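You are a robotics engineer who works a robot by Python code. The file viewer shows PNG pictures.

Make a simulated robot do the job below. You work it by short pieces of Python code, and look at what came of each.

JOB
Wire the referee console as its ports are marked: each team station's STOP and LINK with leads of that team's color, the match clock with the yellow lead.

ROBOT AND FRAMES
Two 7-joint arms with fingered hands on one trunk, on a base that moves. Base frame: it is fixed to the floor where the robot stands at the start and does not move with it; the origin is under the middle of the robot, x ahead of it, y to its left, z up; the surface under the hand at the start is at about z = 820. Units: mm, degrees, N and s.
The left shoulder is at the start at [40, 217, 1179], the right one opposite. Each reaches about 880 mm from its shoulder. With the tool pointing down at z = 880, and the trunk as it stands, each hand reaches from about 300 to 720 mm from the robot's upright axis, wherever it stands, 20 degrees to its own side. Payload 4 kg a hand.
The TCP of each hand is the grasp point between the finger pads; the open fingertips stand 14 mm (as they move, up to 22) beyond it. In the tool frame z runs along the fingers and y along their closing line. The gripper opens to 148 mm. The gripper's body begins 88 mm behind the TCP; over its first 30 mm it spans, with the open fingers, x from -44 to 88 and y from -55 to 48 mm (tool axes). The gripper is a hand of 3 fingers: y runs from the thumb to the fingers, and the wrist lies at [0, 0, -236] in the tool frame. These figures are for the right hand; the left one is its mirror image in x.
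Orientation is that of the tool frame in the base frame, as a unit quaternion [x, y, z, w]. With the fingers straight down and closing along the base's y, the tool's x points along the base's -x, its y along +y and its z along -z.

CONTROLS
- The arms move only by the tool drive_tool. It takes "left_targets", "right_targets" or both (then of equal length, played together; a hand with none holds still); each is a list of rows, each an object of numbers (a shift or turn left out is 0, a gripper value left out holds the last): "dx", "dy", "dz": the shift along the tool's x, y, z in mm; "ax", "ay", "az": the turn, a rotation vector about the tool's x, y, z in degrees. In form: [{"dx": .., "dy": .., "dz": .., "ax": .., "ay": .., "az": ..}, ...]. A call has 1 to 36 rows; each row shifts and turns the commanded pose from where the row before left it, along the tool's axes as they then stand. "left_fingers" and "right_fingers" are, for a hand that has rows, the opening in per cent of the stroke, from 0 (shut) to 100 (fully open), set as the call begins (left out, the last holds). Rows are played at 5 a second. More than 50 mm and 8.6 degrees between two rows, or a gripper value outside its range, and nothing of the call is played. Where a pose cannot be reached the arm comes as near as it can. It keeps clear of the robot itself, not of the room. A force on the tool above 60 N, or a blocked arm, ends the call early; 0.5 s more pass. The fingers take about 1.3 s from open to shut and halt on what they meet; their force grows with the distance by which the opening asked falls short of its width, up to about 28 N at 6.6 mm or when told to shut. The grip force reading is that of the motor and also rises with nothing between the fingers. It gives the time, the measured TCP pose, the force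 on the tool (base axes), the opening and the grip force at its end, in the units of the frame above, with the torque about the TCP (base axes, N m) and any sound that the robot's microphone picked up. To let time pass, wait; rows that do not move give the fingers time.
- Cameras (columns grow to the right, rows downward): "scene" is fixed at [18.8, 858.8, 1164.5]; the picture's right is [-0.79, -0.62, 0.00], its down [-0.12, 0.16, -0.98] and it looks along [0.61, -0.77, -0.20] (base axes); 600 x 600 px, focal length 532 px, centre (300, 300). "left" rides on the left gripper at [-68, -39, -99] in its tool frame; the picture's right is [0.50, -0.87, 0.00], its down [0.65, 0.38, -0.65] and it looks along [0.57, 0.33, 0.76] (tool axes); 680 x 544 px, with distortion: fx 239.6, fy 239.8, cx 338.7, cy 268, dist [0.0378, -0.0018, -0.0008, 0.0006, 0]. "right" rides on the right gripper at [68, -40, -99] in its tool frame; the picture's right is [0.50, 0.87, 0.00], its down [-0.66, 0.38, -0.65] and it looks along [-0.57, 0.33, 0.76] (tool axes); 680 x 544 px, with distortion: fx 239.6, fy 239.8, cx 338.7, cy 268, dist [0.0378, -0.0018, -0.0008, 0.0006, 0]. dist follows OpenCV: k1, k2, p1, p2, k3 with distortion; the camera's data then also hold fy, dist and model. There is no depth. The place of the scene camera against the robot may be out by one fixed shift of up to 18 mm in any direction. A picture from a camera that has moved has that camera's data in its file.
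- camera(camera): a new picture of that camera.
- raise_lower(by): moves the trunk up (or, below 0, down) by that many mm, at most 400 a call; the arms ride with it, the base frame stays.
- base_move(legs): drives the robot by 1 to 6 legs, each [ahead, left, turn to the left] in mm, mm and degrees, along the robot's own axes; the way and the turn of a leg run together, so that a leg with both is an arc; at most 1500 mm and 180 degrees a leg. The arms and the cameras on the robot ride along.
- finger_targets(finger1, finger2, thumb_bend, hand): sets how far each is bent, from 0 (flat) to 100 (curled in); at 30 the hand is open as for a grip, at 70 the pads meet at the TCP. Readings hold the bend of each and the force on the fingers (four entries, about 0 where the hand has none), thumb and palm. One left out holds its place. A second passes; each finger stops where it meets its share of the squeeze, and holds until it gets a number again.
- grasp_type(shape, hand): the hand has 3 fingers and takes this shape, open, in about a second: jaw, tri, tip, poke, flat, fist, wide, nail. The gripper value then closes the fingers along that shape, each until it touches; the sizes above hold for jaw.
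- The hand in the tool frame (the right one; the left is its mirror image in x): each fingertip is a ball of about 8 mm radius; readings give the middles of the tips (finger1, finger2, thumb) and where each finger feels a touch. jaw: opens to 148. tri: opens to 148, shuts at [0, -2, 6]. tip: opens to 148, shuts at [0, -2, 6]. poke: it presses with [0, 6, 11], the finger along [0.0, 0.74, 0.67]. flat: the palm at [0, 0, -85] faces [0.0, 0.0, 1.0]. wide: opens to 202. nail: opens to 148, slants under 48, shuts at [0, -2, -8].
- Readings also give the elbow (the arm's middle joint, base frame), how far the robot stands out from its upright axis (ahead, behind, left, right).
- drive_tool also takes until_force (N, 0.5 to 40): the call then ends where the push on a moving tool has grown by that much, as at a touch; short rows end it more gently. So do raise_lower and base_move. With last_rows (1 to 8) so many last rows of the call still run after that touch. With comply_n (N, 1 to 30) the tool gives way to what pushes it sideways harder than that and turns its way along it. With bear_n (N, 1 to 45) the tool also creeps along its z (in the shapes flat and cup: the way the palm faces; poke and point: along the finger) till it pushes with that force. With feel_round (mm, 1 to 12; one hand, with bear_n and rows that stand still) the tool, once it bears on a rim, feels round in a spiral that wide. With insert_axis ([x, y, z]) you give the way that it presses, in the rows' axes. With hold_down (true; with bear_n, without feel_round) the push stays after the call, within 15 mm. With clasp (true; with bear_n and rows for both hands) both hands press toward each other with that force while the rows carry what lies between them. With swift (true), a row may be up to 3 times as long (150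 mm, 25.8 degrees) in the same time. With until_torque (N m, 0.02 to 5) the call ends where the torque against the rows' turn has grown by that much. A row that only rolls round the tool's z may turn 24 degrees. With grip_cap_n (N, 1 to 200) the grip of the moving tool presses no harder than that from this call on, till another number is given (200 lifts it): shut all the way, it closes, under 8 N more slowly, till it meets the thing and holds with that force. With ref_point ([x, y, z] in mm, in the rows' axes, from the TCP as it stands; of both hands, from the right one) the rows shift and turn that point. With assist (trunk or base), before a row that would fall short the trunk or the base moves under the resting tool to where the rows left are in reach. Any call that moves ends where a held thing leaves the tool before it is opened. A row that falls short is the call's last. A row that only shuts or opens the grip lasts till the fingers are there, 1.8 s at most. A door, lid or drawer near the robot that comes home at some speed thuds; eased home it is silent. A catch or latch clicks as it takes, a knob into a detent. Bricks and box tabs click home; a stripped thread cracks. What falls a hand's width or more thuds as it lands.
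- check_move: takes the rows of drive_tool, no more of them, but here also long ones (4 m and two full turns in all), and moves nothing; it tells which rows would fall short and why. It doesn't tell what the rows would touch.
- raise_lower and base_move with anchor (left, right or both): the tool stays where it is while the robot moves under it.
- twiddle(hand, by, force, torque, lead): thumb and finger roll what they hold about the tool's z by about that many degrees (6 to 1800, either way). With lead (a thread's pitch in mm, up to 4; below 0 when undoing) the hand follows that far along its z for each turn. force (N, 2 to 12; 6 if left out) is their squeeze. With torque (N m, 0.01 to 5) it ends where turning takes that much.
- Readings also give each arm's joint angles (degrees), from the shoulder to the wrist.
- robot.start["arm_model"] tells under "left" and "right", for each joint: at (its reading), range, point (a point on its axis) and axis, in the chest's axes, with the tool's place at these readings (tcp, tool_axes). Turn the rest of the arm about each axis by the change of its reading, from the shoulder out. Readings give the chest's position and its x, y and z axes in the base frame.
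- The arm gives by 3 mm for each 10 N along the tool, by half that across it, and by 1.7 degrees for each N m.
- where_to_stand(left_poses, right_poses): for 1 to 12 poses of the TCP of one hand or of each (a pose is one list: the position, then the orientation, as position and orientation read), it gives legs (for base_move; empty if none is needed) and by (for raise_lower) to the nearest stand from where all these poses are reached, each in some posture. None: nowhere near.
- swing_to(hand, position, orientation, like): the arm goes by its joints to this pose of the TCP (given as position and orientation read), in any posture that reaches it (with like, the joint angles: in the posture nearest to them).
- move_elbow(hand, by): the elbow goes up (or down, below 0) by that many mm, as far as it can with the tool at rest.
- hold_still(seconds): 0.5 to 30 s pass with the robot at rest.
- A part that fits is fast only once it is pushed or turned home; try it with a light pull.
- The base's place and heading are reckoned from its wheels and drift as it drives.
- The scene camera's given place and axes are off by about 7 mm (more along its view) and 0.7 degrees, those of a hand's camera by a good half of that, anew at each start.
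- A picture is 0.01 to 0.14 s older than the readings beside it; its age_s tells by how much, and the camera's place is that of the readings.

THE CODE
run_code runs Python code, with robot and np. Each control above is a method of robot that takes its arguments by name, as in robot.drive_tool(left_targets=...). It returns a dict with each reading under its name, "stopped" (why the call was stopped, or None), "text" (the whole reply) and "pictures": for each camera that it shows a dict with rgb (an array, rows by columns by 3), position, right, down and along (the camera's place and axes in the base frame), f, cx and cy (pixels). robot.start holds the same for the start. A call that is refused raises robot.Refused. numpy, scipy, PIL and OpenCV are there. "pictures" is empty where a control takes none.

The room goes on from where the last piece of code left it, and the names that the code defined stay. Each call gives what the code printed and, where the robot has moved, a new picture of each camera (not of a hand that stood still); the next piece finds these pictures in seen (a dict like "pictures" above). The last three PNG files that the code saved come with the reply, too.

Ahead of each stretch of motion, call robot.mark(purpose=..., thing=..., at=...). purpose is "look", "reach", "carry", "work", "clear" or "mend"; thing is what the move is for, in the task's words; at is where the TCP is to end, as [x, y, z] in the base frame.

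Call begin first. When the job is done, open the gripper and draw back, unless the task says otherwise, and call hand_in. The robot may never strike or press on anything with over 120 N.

Request:
begin()

```text
The code runs in /workdir/runs/start0.
time: 0.0
left_position: [525.7, 190.9, 1141.6]
left_orientation: [0.0, 1.0, 0.0, 0.0]
left_ft_force: [0.0, 0.1, -0.4]
left_torque: [0.0, -0.02, 0.02]
left_width: 148.1
left_grasp_force: 0.1
left_shape: jaw
left_bend: [30.0, 30.0, 30.0]
left_finger forces: [0.0, 0.1, 0.0, 0.1, 0.1, 0.0]
left_fingertips: [[-70.7, 41.2, 5.9], [71.2, 40.7, 5.2], [0.7, -82.2, 6.2]]
left_joint angles: [116.8, 32.7, -96.9, 84.3, -111.7, 124.0, -81.1]
left_elbow: [330.7, 388.0, 1320.5]
right_position: [356.0, -141.3, 1201.5]
right_orientation: [0.001, 1.0, 0.001, -0.002]
right_ft_force: [0.4, 0.0, 0.1]
right_torque: [0.0, 0.02, 0.02]
right_width: 147.6
right_grasp_force: 0.1
right_shape: jaw
right_bend: [30.0, 30.0, 30.0]
right_finger forces: [0.1, 0.0, 0.1, 0.1, 0.0, 0.1]
right_fingertips: [[70.1, 41.8, 5.9], [-71.0, 40.6, 5.5], [0.1, -82.0, 5.9]]
right_joint angles: [117.9, 34.5, -73.4, 113.1, -107.5, 138.7, 125.1]
right_elbow: [316.8, -399.5, 1335.7]
trunk travel left (down, up): [-350.0, 156.0]
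robot x, y, heading: [1.7, -1.0, 0.3]
stands out: [620.0, 276.0, 460.0, 470.0]
chest position: [5.2, -1.4, 1178.2]
chest axes: [[1.0, 0.0, -0.0045], [0.0, 1.0, -0.0001], [0.0045, 0.0001, 1.0]]
at 0 s; pictures: scene, right, left
```

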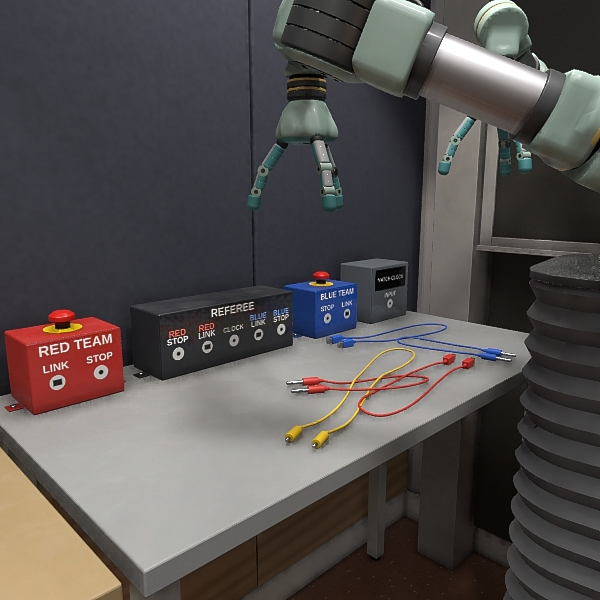

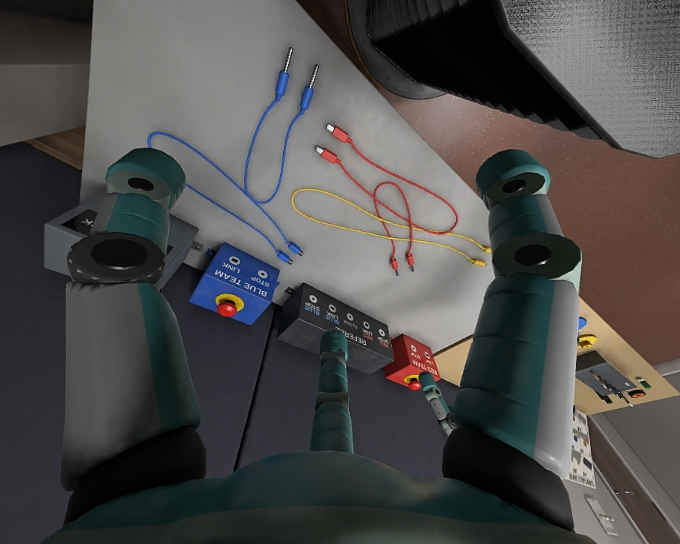

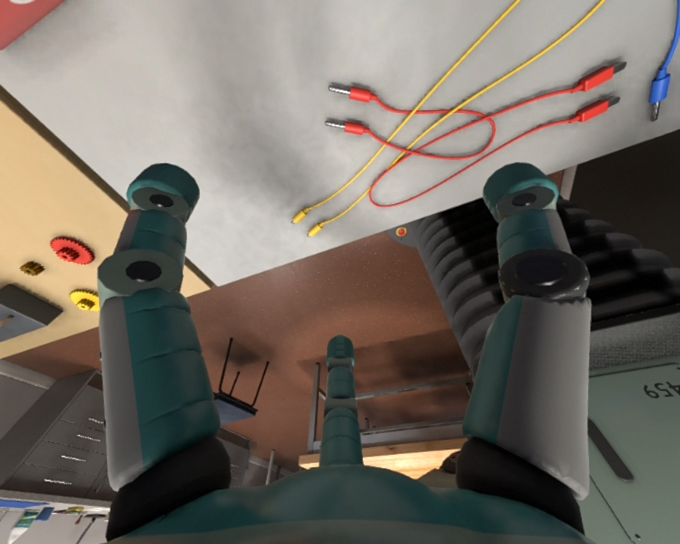

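```python
import numpy as np, cv2, json
from PIL import Image
S=robot.start
print(S.keys())
P0=S['pictures']
for k,p in P0.items():
    print(k,{a:(b if a!='rgb' else b.shape) for a,b in p.items()})
print(json.dumps(S['arm_model'],default=str))
def crop(p,box,s,name):
    im=p['rgb'] if isinstance(p,dict) else p
    x0,y0,x1,y1=box
    c=cv2.resize(im[y0:y1,x0:x1],None,fx=s,fy=s,interpolation=cv2.INTER_CUBIC)
    Image.fromarray(c).save(name)
crop(P0['scene'],(0,260,300,460),4,'a.png')
crop(P0['scene'],(260,240,540,460),4,'b.png')
crop(P0['right'],(130,30,510,400),3,'c.png')
```

```text
dict_keys(['stopped', 'text', 'time', 'left_position', 'left_orientation', 'left_ft_force', 'left_torque', 'left_width', 'left_grasp_force', 'left_shape', 'left_bend', 'left_finger forces', 'left_fingertips', 'left_joint angles', 'left_elbow', 'right_position', 'right_orientation', 'right_ft_force', 'right_torque', 'right_width', 'right_grasp_force', 'right_shape', 'right_bend', 'right_finger forces', 'right_fingertips', 'right_joint angles', 'right_elbow', 'trunk travel left (down, up)', 'robot x, y, heading', 'stands out', 'chest position', 'chest axes', 'pictures', 'arm_model'])
scene {'position': array([  18.8,  858.8, 1164.5]), 'right': array([-0.7852, -0.6193,  0.    ]), 'down': array([-0.123 ,  0.156 , -0.9801]), 'along': array([ 0.6069, -0.7695, -0.1987]), 'f': 532.1, 'cx': 300.0, 'cy': 300.0, 'age_s': 0.025, 'rgb': (600, 600, 3)}
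right {'position': array([ 287.5, -181.1, 1300.5]), 'right': array([-0.4983,  0.867 ,  0.0019]), 'down': array([0.6571, 0.3762, 0.6533]), 'along': array([ 0.5657,  0.3268, -0.7571]), 'f': 239.6, 'cx': 338.7, 'cy': 268.0, 'fy': 239.8, 'dist': array([ 0.0378, -0.0018, -0.0008,  0.0006,  0.    ]), 'model': 'radial', 'age_s': 0.027, 'rgb': (544, 680, 3)}
left {'position': array([ 594.5,  152.8, 1241.2]), 'right': array([-5.003e-01, -8.658e-01,  7.000e-04]), 'down': array([-0.6549,  0.3789,  0.6538]), 'along': array([-0.5664,  0.3267, -0.7566]), 'f': 239.6, 'cx': 338.7, 'cy': 268.0, 'fy': 239.8, 'dist': array([ 0.0378, -0.0018, -0.0008,  0.0006,  0.    ]), 'model': 'radial', 'age_s': 0.048, 'rgb': (544, 680, 3)}
{"left": {"at": [116.85, 32.66, -96.94, 84.28, -111.66, 123.99, -81.1], "range": [[-66.0, 170.0], [-23.0, 147.0], [-147.0, 147.0], [2.0, 144.0], [-164.0, 164.0], [-164.0, 164.0], [-172.0, 172.0]], "point": [[34.7, 146.3, 1.0], [34.7, 216.5, 1.0], [116.8, 275.6, 43.0], [324.4, 388.4, 145.2], [398.9, 337.9, 171.8], [513.0, 191.0, 204.6], [513.4, 191.0, 149.6]], "axis": [[0.0, -1.0, -0.0001], [-0.4556, -0.0001, 0.8902], [-0.7495, -0.5396, -0.3837], [0.3943, 0.1017, -0.9133], [-0.6039, 0.7778, -0.1741], [0.1294, 0.8556, 0.5011], [-0.0081, 0.0001, 1.0]], "slides": [false, false, false, false, false, false, false], "tcp": [514.9, 191.0, -31.0], "tool_axes": [[-1.0, -0.0006, -0.0081], [-0.0006, 1.0, -0.0001], [0.0081, -0.0001, -1.0]]}, "right": {"at": [117.87, 34.46, -73.37, 113.06, -107.54, 138.69, 125.11], "range": [[-66.0, 170.0], [-23.0, 147.0], [-147.0, 147.0], [2.0, 144.0], [-164.0, 164.0], [-164.0, 164.0], [-172.0, 172.0]], "point": [[34.7, -146.5, 1.0], [34.7, -216.6, 1.0], [114.4, -278.7, 43.6], [310.6, -399.6, 158.2], [337.5, -321.6, 202.9], [343.4, -142.5, 262.5],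 [343.8, -142.3, 207.5]], "axis": [[0.0, -1.0, -0.0001], [0.4714, 0.0001, -0.8819], [0.7271, -0.5659, 0.3886], [-0.5945, -0.236, 0.7687], [0.0311, 0.9485, 0.3152], [-0.4927, 0.7104, -0.5025], [0.0077, 0.002, -1.0]], "slides": [false, false, false, false, false, false, false], "tcp": [345.2, -142.0, 26.8], "tool_axes": [[-1.0, 0.0022, -0.0077], [0.0022, 1.0, 0.002], [0.0077, 0.002, -1.0]]}}
at 0 s; pictures: a.png, b.png, c.png
```

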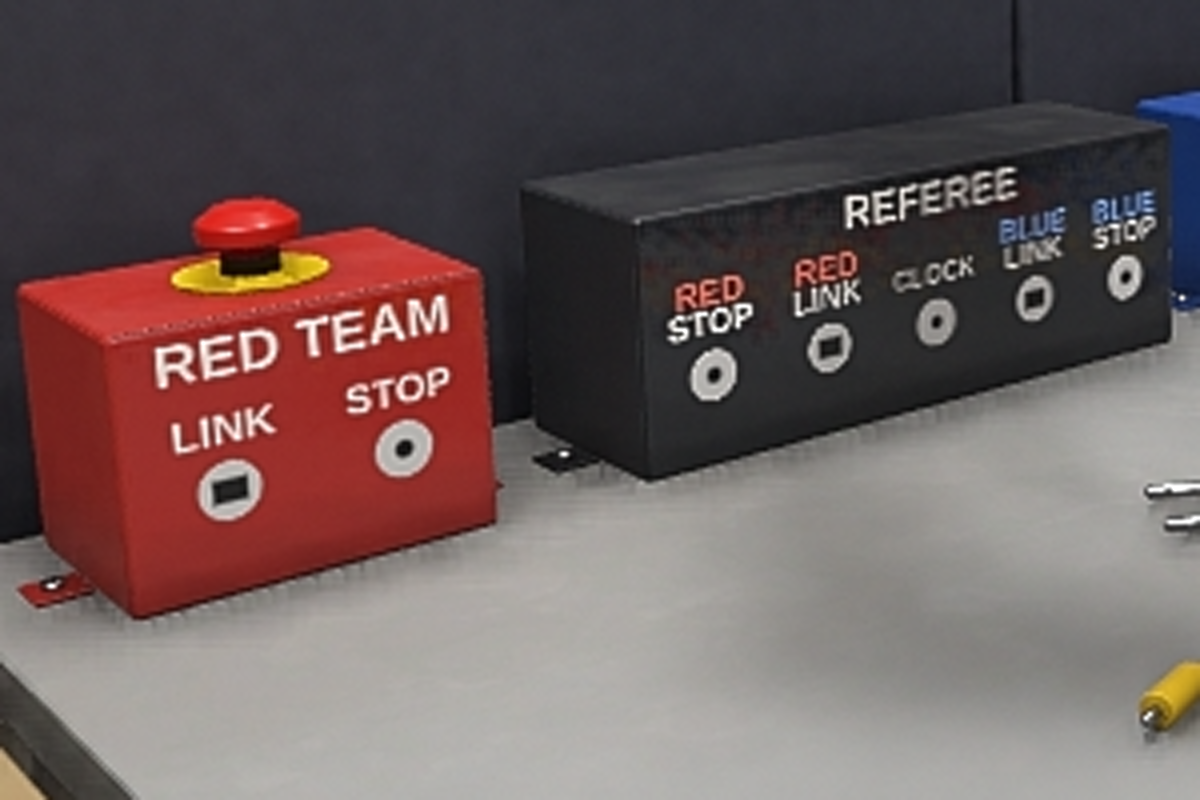

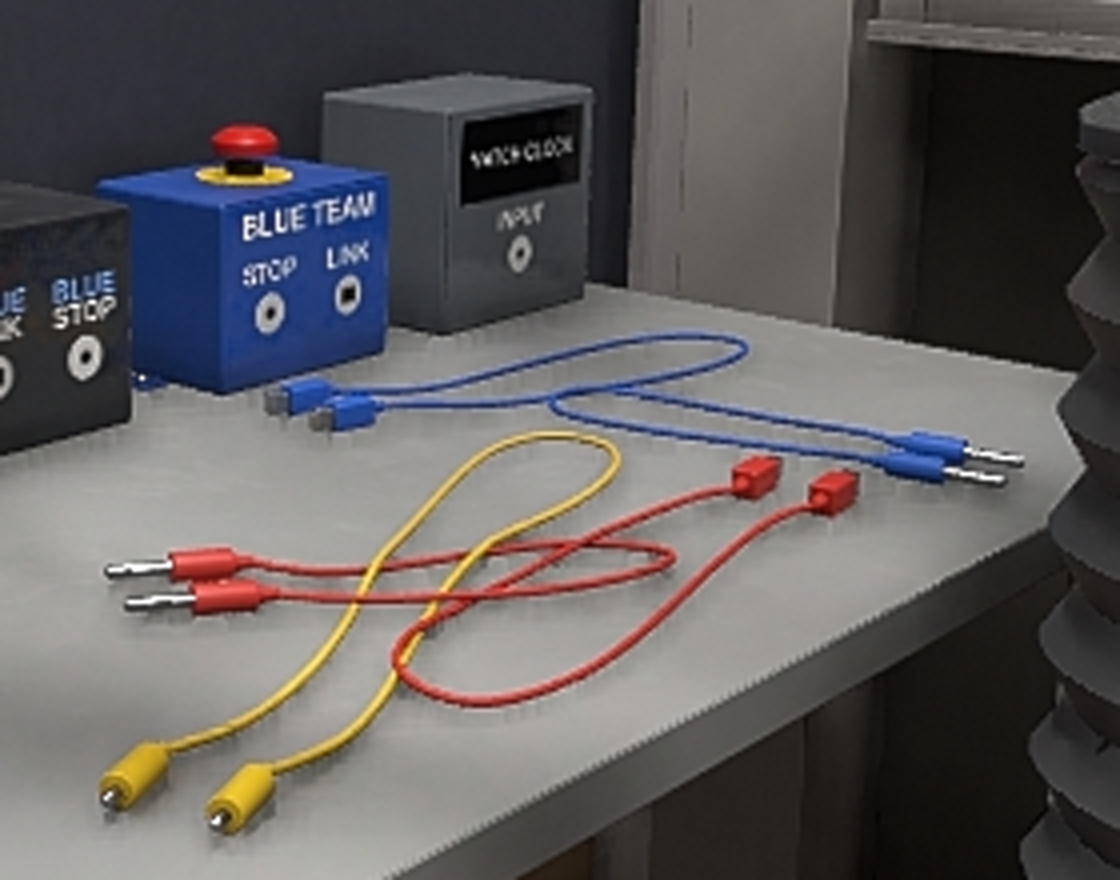

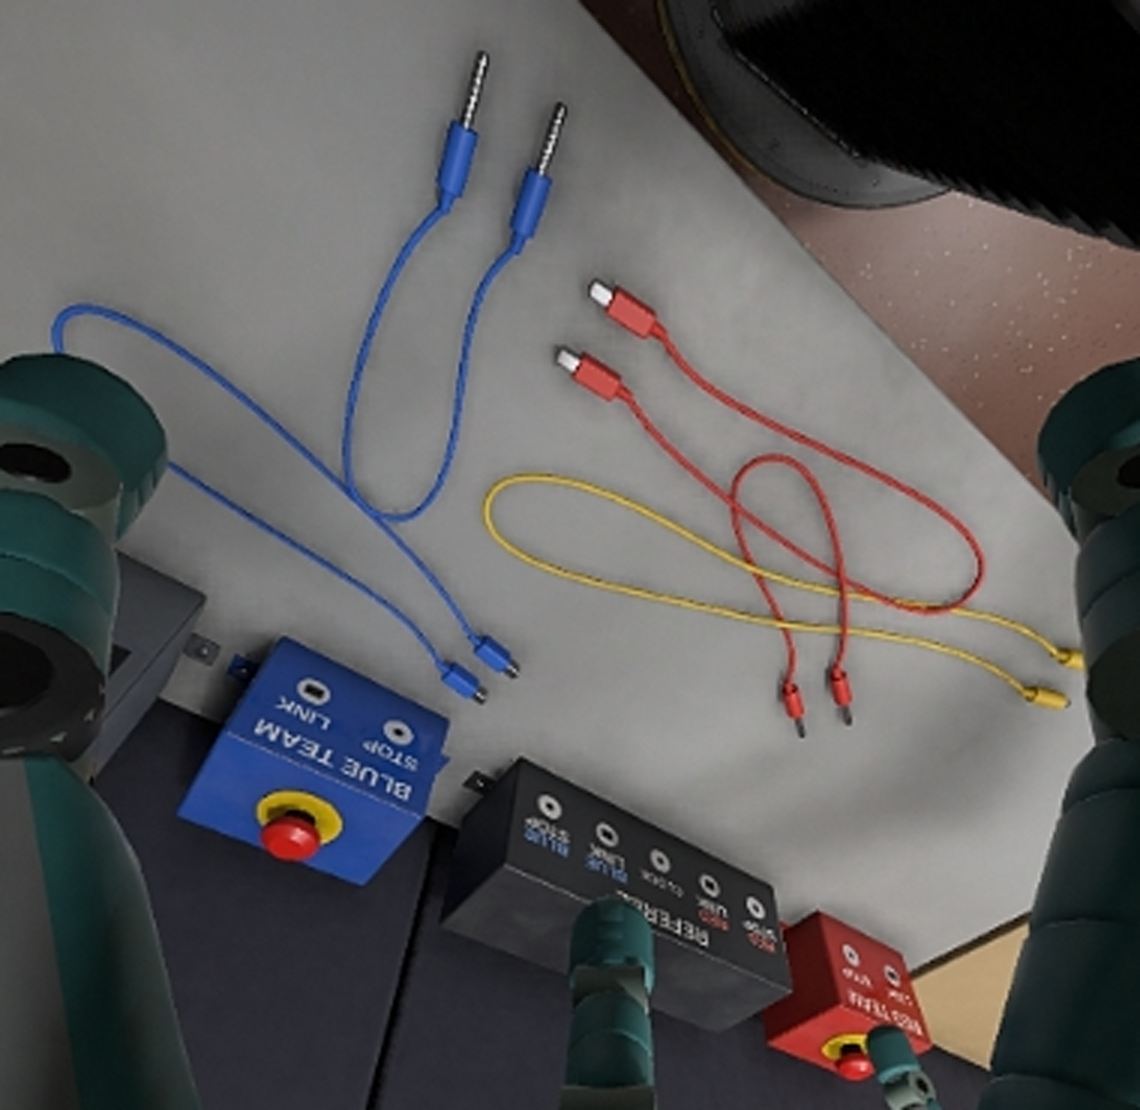

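```python
from scipy.spatial.transform import Rotation as Rot
from scipy.optimize import least_squares
np.set_printoptions(precision=2,suppress=True,linewidth=160)
def snap(cam,n=4):
    ims=[]
    for i in range(n):
        r=robot.camera(camera=cam); p=r['pictures'][cam]; ims.append(p['rgb'].astype(np.float32))
    p=dict(p); p['rgb']=np.clip(np.mean(ims,0)+.5,0,255).astype(np.uint8)
    return p
def KD(p):
    K=np.array([[p['f'],0,p['cx']],[0,p.get('fy',p['f']),p['cy']],[0,0,1.]])
    D=np.array(p.get('dist',np.zeros(5)),float)
    return K,D
def Rc(p):
    R=np.array([p['right'],p['down'],p['along']],float).T
    u,s,vt=np.linalg.svd(R); return u@vt
def ray(p,uv):
    K,D=KD(p)
    n=cv2.undistortPointsIter(np.array([[uv]],float),K,D,None,None,(3,50,1e-9))[0,0]
    d=Rc(p)@np.array([n[0],n[1],1]); return np.array(p['position'],float),d/np.linalg.norm(d)
def proj(p,X):
    K,D=KD(p); X=np.atleast_2d(X).astype(float)
    Xc=(X-p['position'])@Rc(p)
    return cv2.projectPoints(Xc,np.zeros(3),np.zeros(3),K,D)[0][:,0]
def onz(p,uv,z):
    o,d=ray(p,uv); return o+d*(z-o[2])/d[2]
def tri(obs):
    A=np.zeros((3,3));b=np.zeros(3)
    for p,uv in obs:
        o,d=ray(p,uv); M=np.eye(3)-np.outer(d,d); A+=M;b+=M@o
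    X=np.linalg.solve(A,b)
    return X,[proj(p,X)[0]-uv for p,uv in obs]
A0={k:snap(k,8) for k in ['scene','left','right']}
def topview(p,x0,x1,y0,y1,z,s):
    # image: up=+x, left=+y
    xs=np.arange(x1,x0,-1/s); ys=np.arange(y1,y0,-1/s)
    X,Y=np.meshgrid(xs,ys,indexing='ij')
    W=np.stack([X,Y,np.full_like(X,z)],-1).reshape(-1,3)
    K,D=KD(p); Xc=(W-p['position'])@Rc(p)
    zz=np.maximum(Xc[:,2],1e-3); a=Xc[:,0]/zz;b=Xc[:,1]/zz; r2=a*a+b*b
    k=1+D[0]*r2+D[1]*r2*r2
    u=K[0,0]*(a*k+2*D[2]*a*b+D[3]*(r2+2*a*a))+K[0,2]; v=K[1,1]*(b*k+D[2]*(r2+2*b*b)+2*D[3]*a*b)+K[1,2]
    bad=(Xc[:,2]<1)|(r2>6); u[bad]=-10
    return cv2.remap(p['rgb'],u.reshape(X.shape).astype(np.float32),v.reshape(X.shape).astype(np.float32),cv2.INTER_CUBIC)
def grid(im,x0,x1,y0,y1,s,step=50):
    im=im.copy()
    for x in range(int(np.ceil(x0/step))*step,int(x1)+1,step):
        r=int((x1-x)*s); cv2.line(im,(0,r),(12,r),(0,255,0),1); cv2.putText(im,str(x),(14,r+4),0,0.4,(0,255,0),1)
        for y in range(int(np.ceil(y0/step))*step,int(y1)+1,step):
            c=int((y1-y)*s); cv2.circle(im,(c,r),1,(0,255,0),-1)
    for y in range(int(np.ceil(y0/step))*step,int(y1)+1,step):
        c=int((y1-y)*s); cv2.putText(im,str(y),(c-12,12),0,0.4,(0,255,0),1)
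    return im
for k,n in zip(['scene','left','right'],'abc'):
    Image.fromarray(grid(topview(A0[k],200,850,-500,550,826,1.4),200,850,-500,550,1.4)).save(n+'.png')
```

```text
at 0 s; pictures: a.png, b.png, c.png
```

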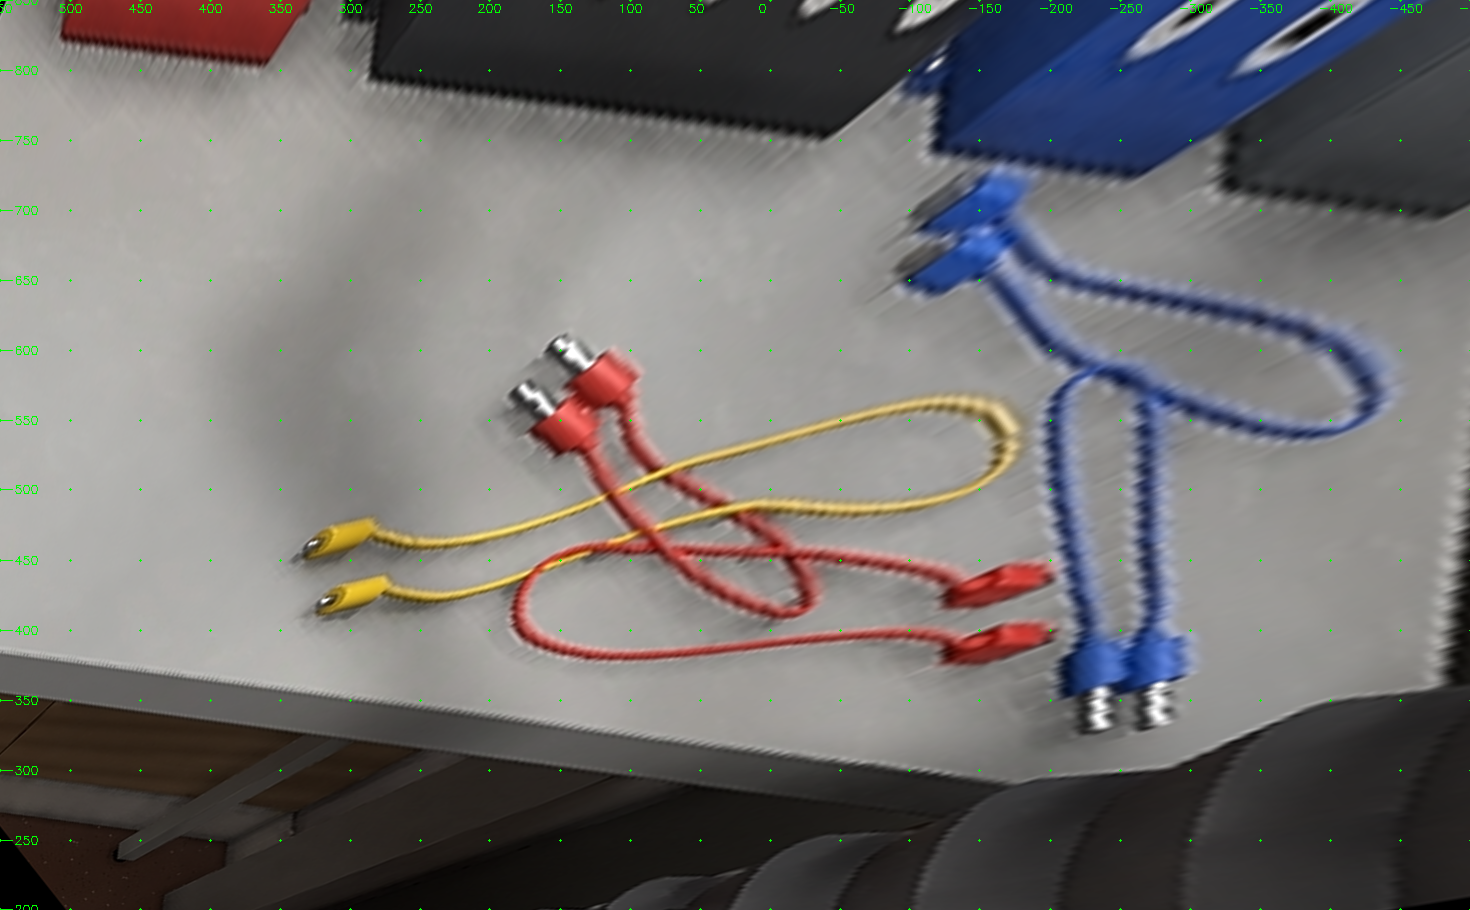

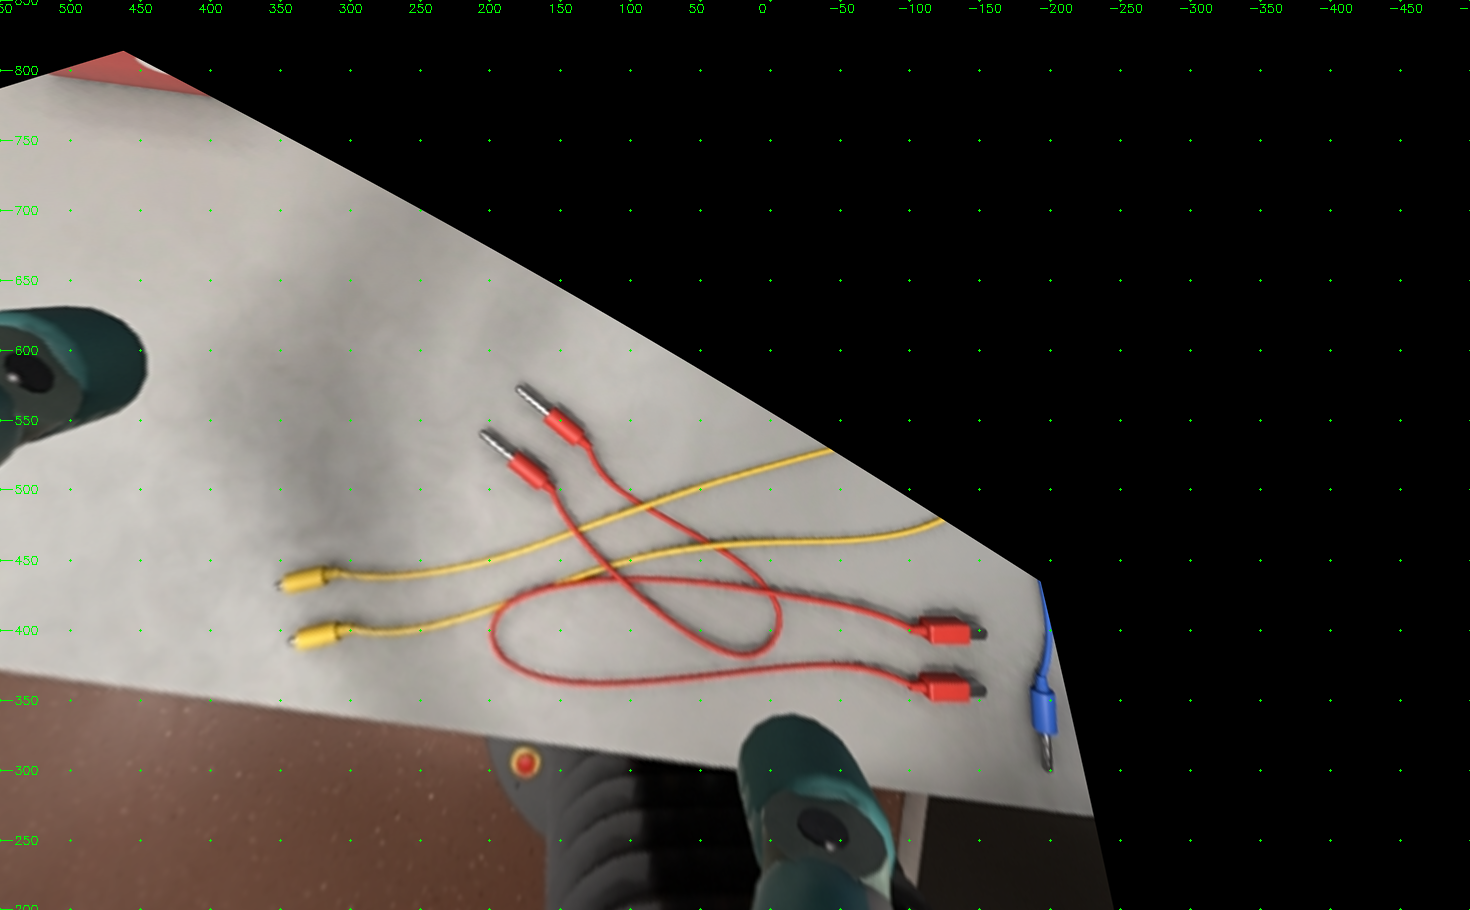

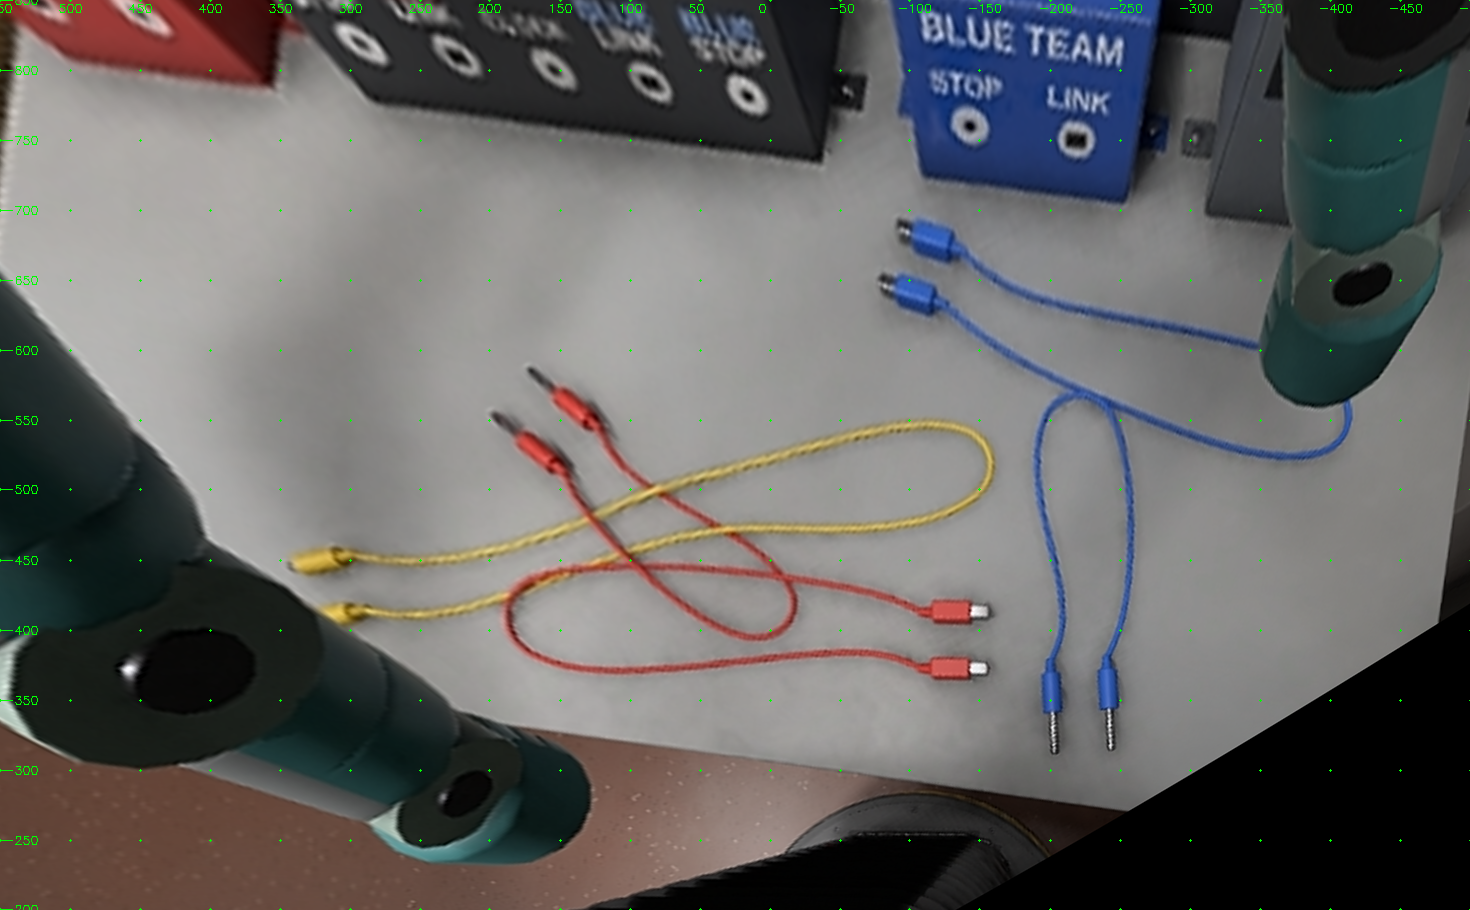

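```python
crop(A0['scene'],(230,60,370,220),7,'a.png')
crop(A0['right'],(0,100,680,544),2,'b.png')
crop(A0['right'],(260,35,380,185),8,'c.png')
```

```text
at 0 s; pictures: a.png, b.png, c.png
```

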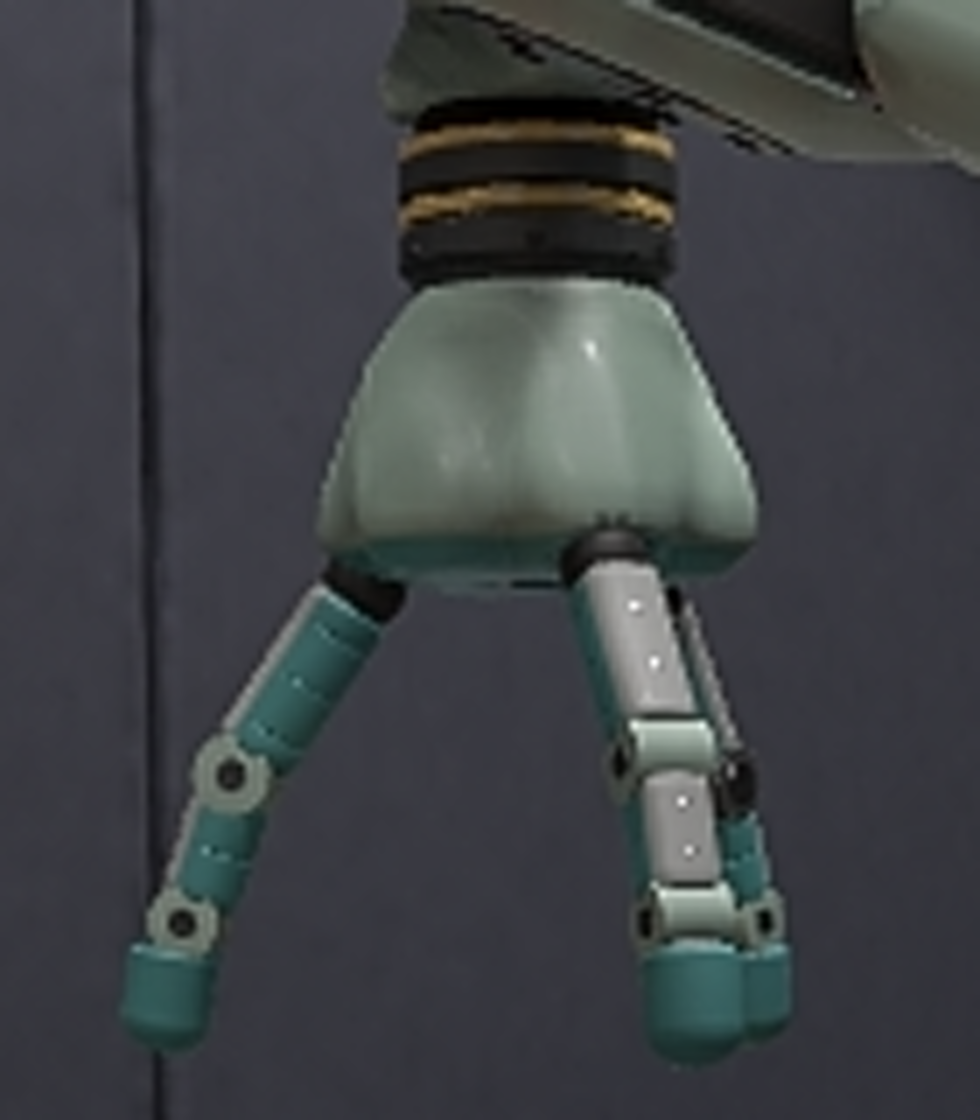

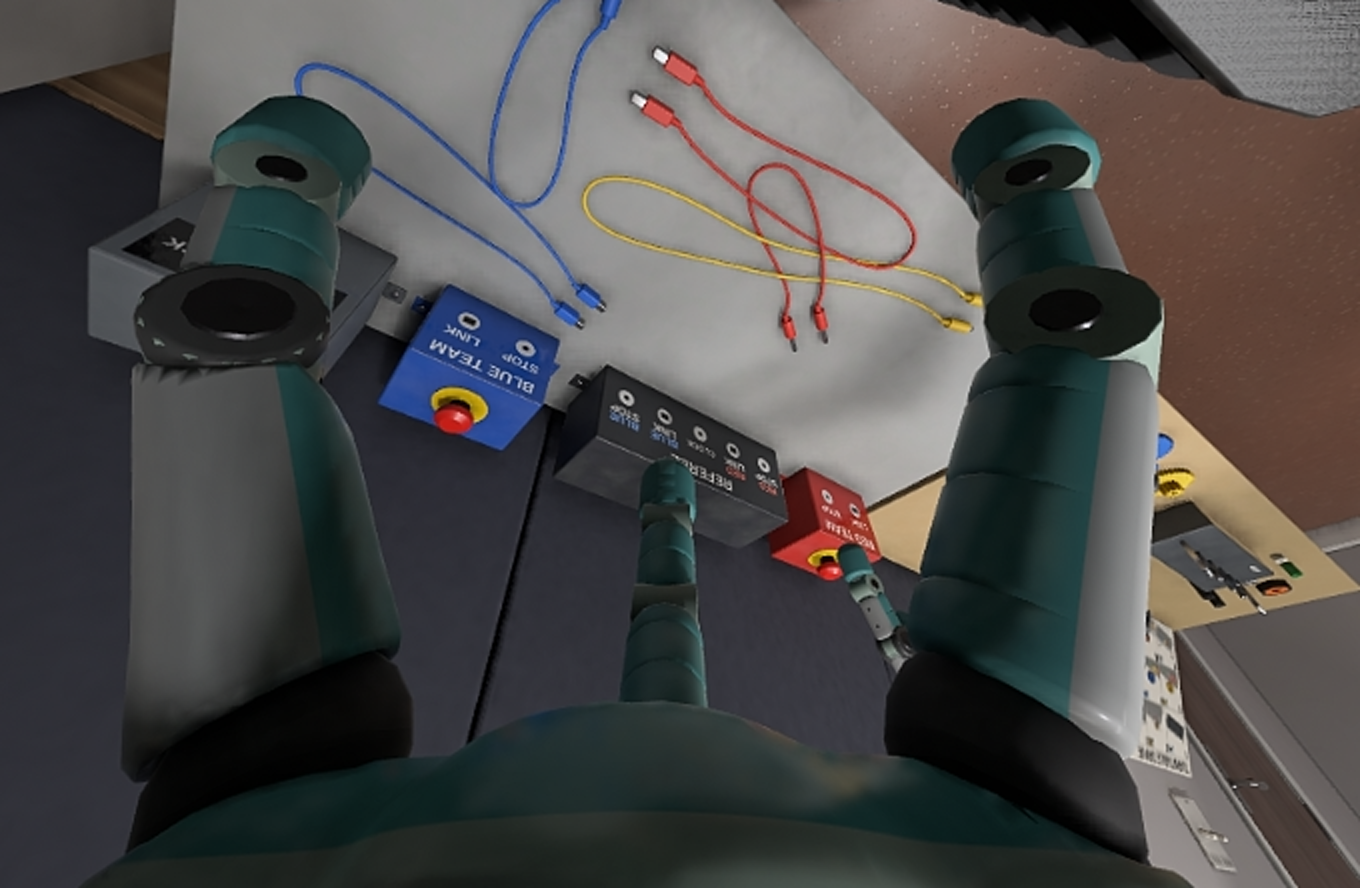

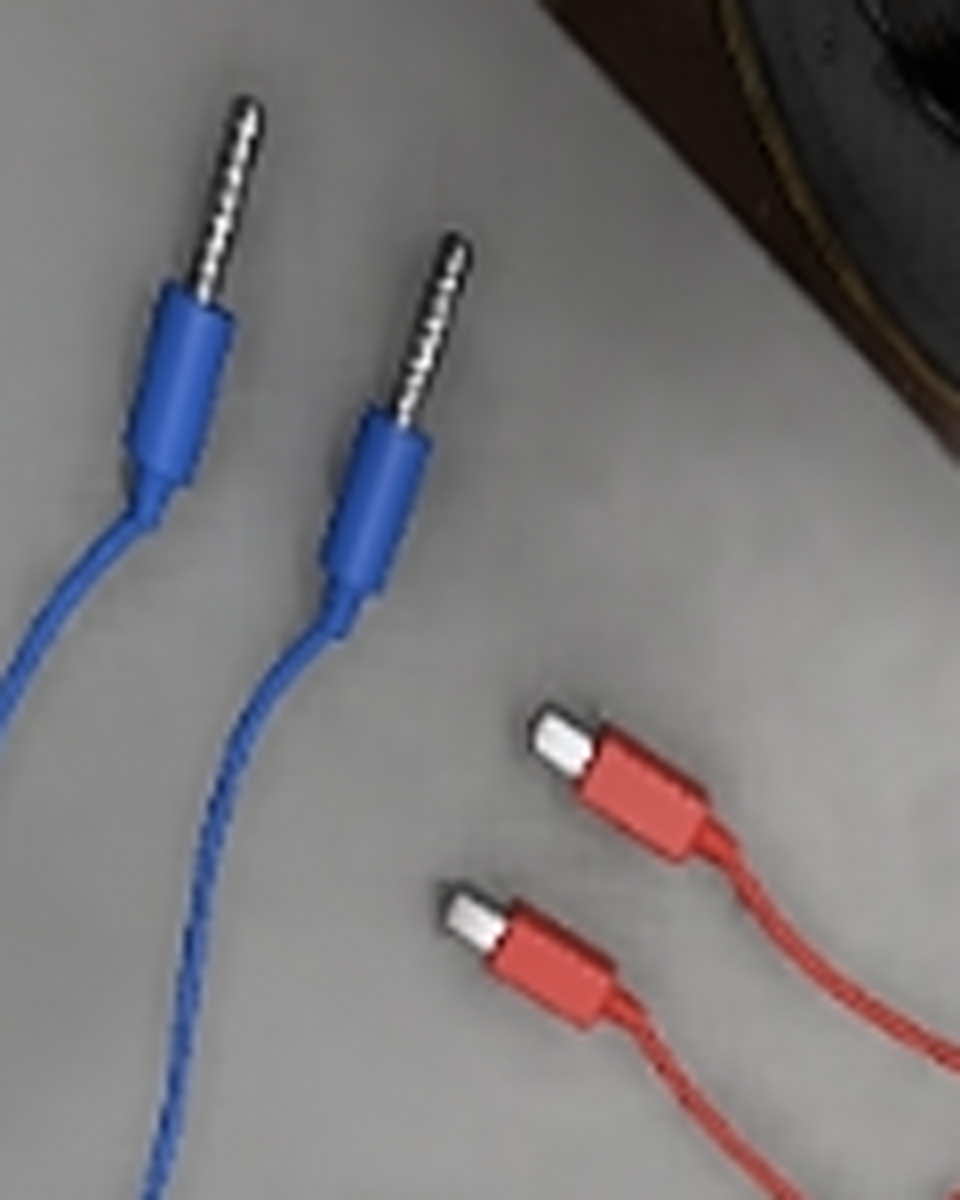

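```python
def camtool(hand):
    s=1 if hand=='right' else -1
    if hand=='right':
        return dict(position=np.array([68,-40,-99.]),right=np.array([.5,.866,0]),down=np.array([-.655,.378,-.654]),along=np.array([-.566,.327,.757]),f=239.6,fy=239.8,cx=338.7,cy=268,dist=np.array([0.0378,-0.0018,-0.0008,0.0006,0]))
ct=camtool('right')
# thumb plane x=0; hub at x=+8
for uv in [(141,184),(112,253)]:
    for xo in (7,8,9):
        o,d=ray(ct,uv); print(uv,xo,o+d*(xo-o[0])/d[0])
def blobs(p,guess,r=5):
    # refine centre of bright socket discs
    g=p['rgb'].astype(float).min(2); out=[]
    for u,v in guess:
        u0,v0=int(round(u)),int(round(v))
        w=g[v0-r:v0+r+1,u0-r:u0+r+1]
        out.append((u,v))
    return out
sc=dict(RL=(57.5,382.3),RS=(101,372),cRS=(178.3,353.5),cRL=(207,346.7),cC=(233.8,340.3),cBL=(258.3,334.5),cBS=(281.2,329),BS=(327.2,318),BL=(346.7,313.5),CK=(389.6,303.2))
rc=dict(RL=(427.3,354.7),RS=(413.7,348.3),cRS=(381.8,332.3),cRL=(366.3,325),cC=(349.7,316.7),cBL=(332.3,307.7),cBS=(313,298.7),BS=(262.7,274),BL=(234.3,260.3))
for k in rc:
    print(k,*tri([(A0['scene'],sc[k]),(A0['right'],rc[k])]))
crop(A0['scene'],(275,365,345,460),12,'a.png')
crop(A0['scene'],(320,325,480,380),8,'b.png')
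crop(A0['left'],(280,50,680,260),3,'c.png')
```

```text
(141, 184) 7 [  7.   -80.75 -18.81]
(141, 184) 8 [  8.   -80.08 -20.13]
(141, 184) 9 [  9.   -79.42 -21.44]
(112, 253) 7 [  7.   -70.41 -49.78]
(112, 253) 8 [  8.   -69.92 -50.58]
(112, 253) 9 [  9.   -69.42 -51.39]
RL [806.52 470.94 868.01] [array([1.56, 2.51]), array([0.16, 1.44])]
RS [797.18 401.7  868.72] [array([1.27, 2.01]), array([0.1 , 1.26])]
cRS [777.53 255.87 868.65] [array([1.37, 1.99]), array([0.02, 1.49])]
cRL [769.84 192.61 868.76] [array([1.24, 1.74]), array([-0.03,  1.42])]
cC [761.11 128.6  868.74] [array([1.3 , 1.73]), array([-0.07,  1.54])]
cBL [751.74  65.64 868.69] [array([1.43, 1.8 ]), array([-0.12,  1.75])]
cBS [743.36   1.78 869.4 ] [array([1.26, 1.5 ]), array([-0.14,  1.6 ])]
BS [ 723.44 -143.54  869.75] [array([1.34, 1.38]), array([-0.21,  1.86])]
BL [ 714.49 -213.62  869.49] [array([1.32, 1.26]), array([-0.22,  1.92])]
at 0 s; pictures: a.png, b.png, c.png
```

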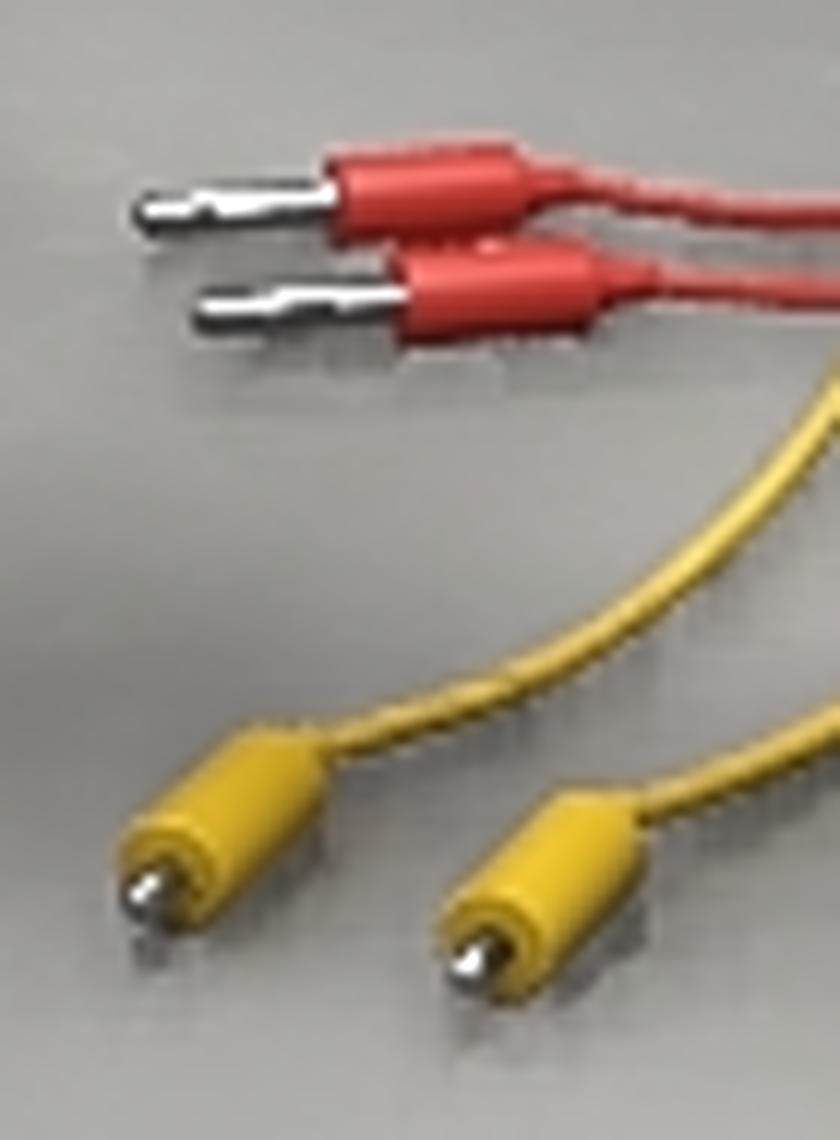

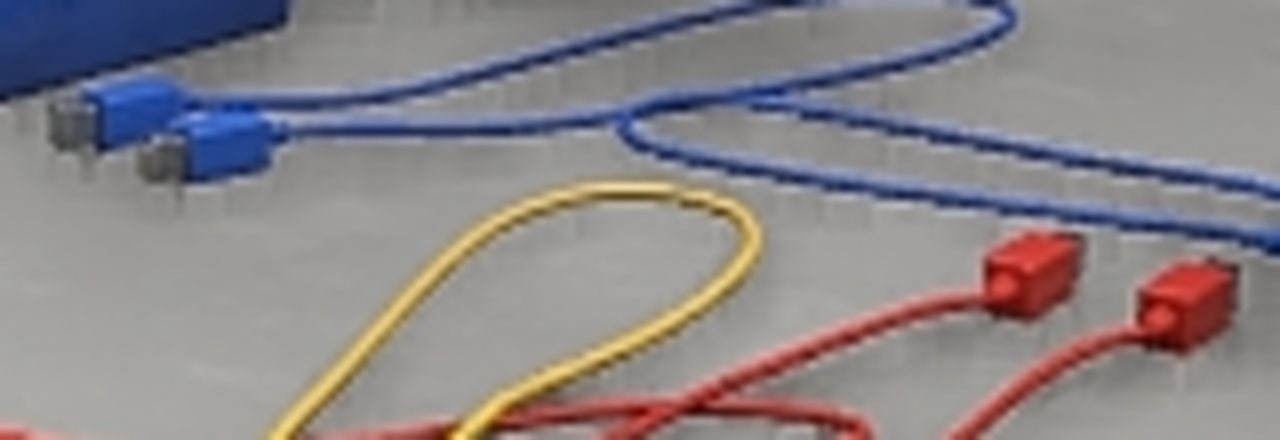

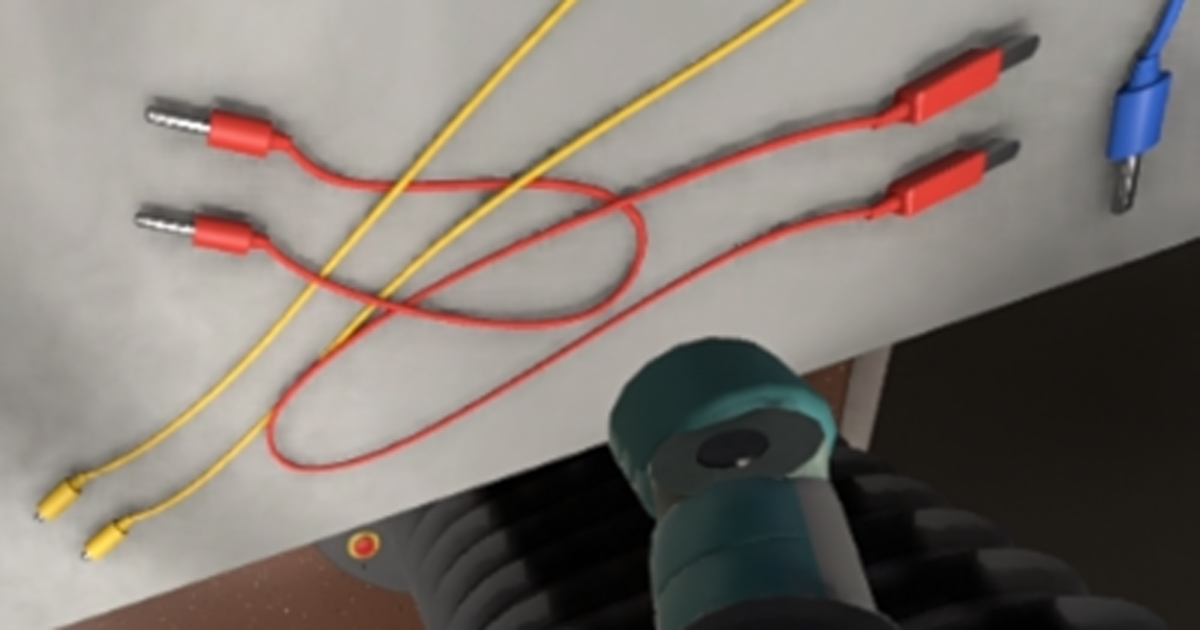

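```python
crop(A0['scene'],(335,365,435,425),12,'a.png')
crop(A0['left'],(360,95,510,215),8,'b.png')
crop(A0['right'],(360,170,470,260),11,'c.png')
```

```text
at 0 s; pictures: a.png, b.png, c.png
```

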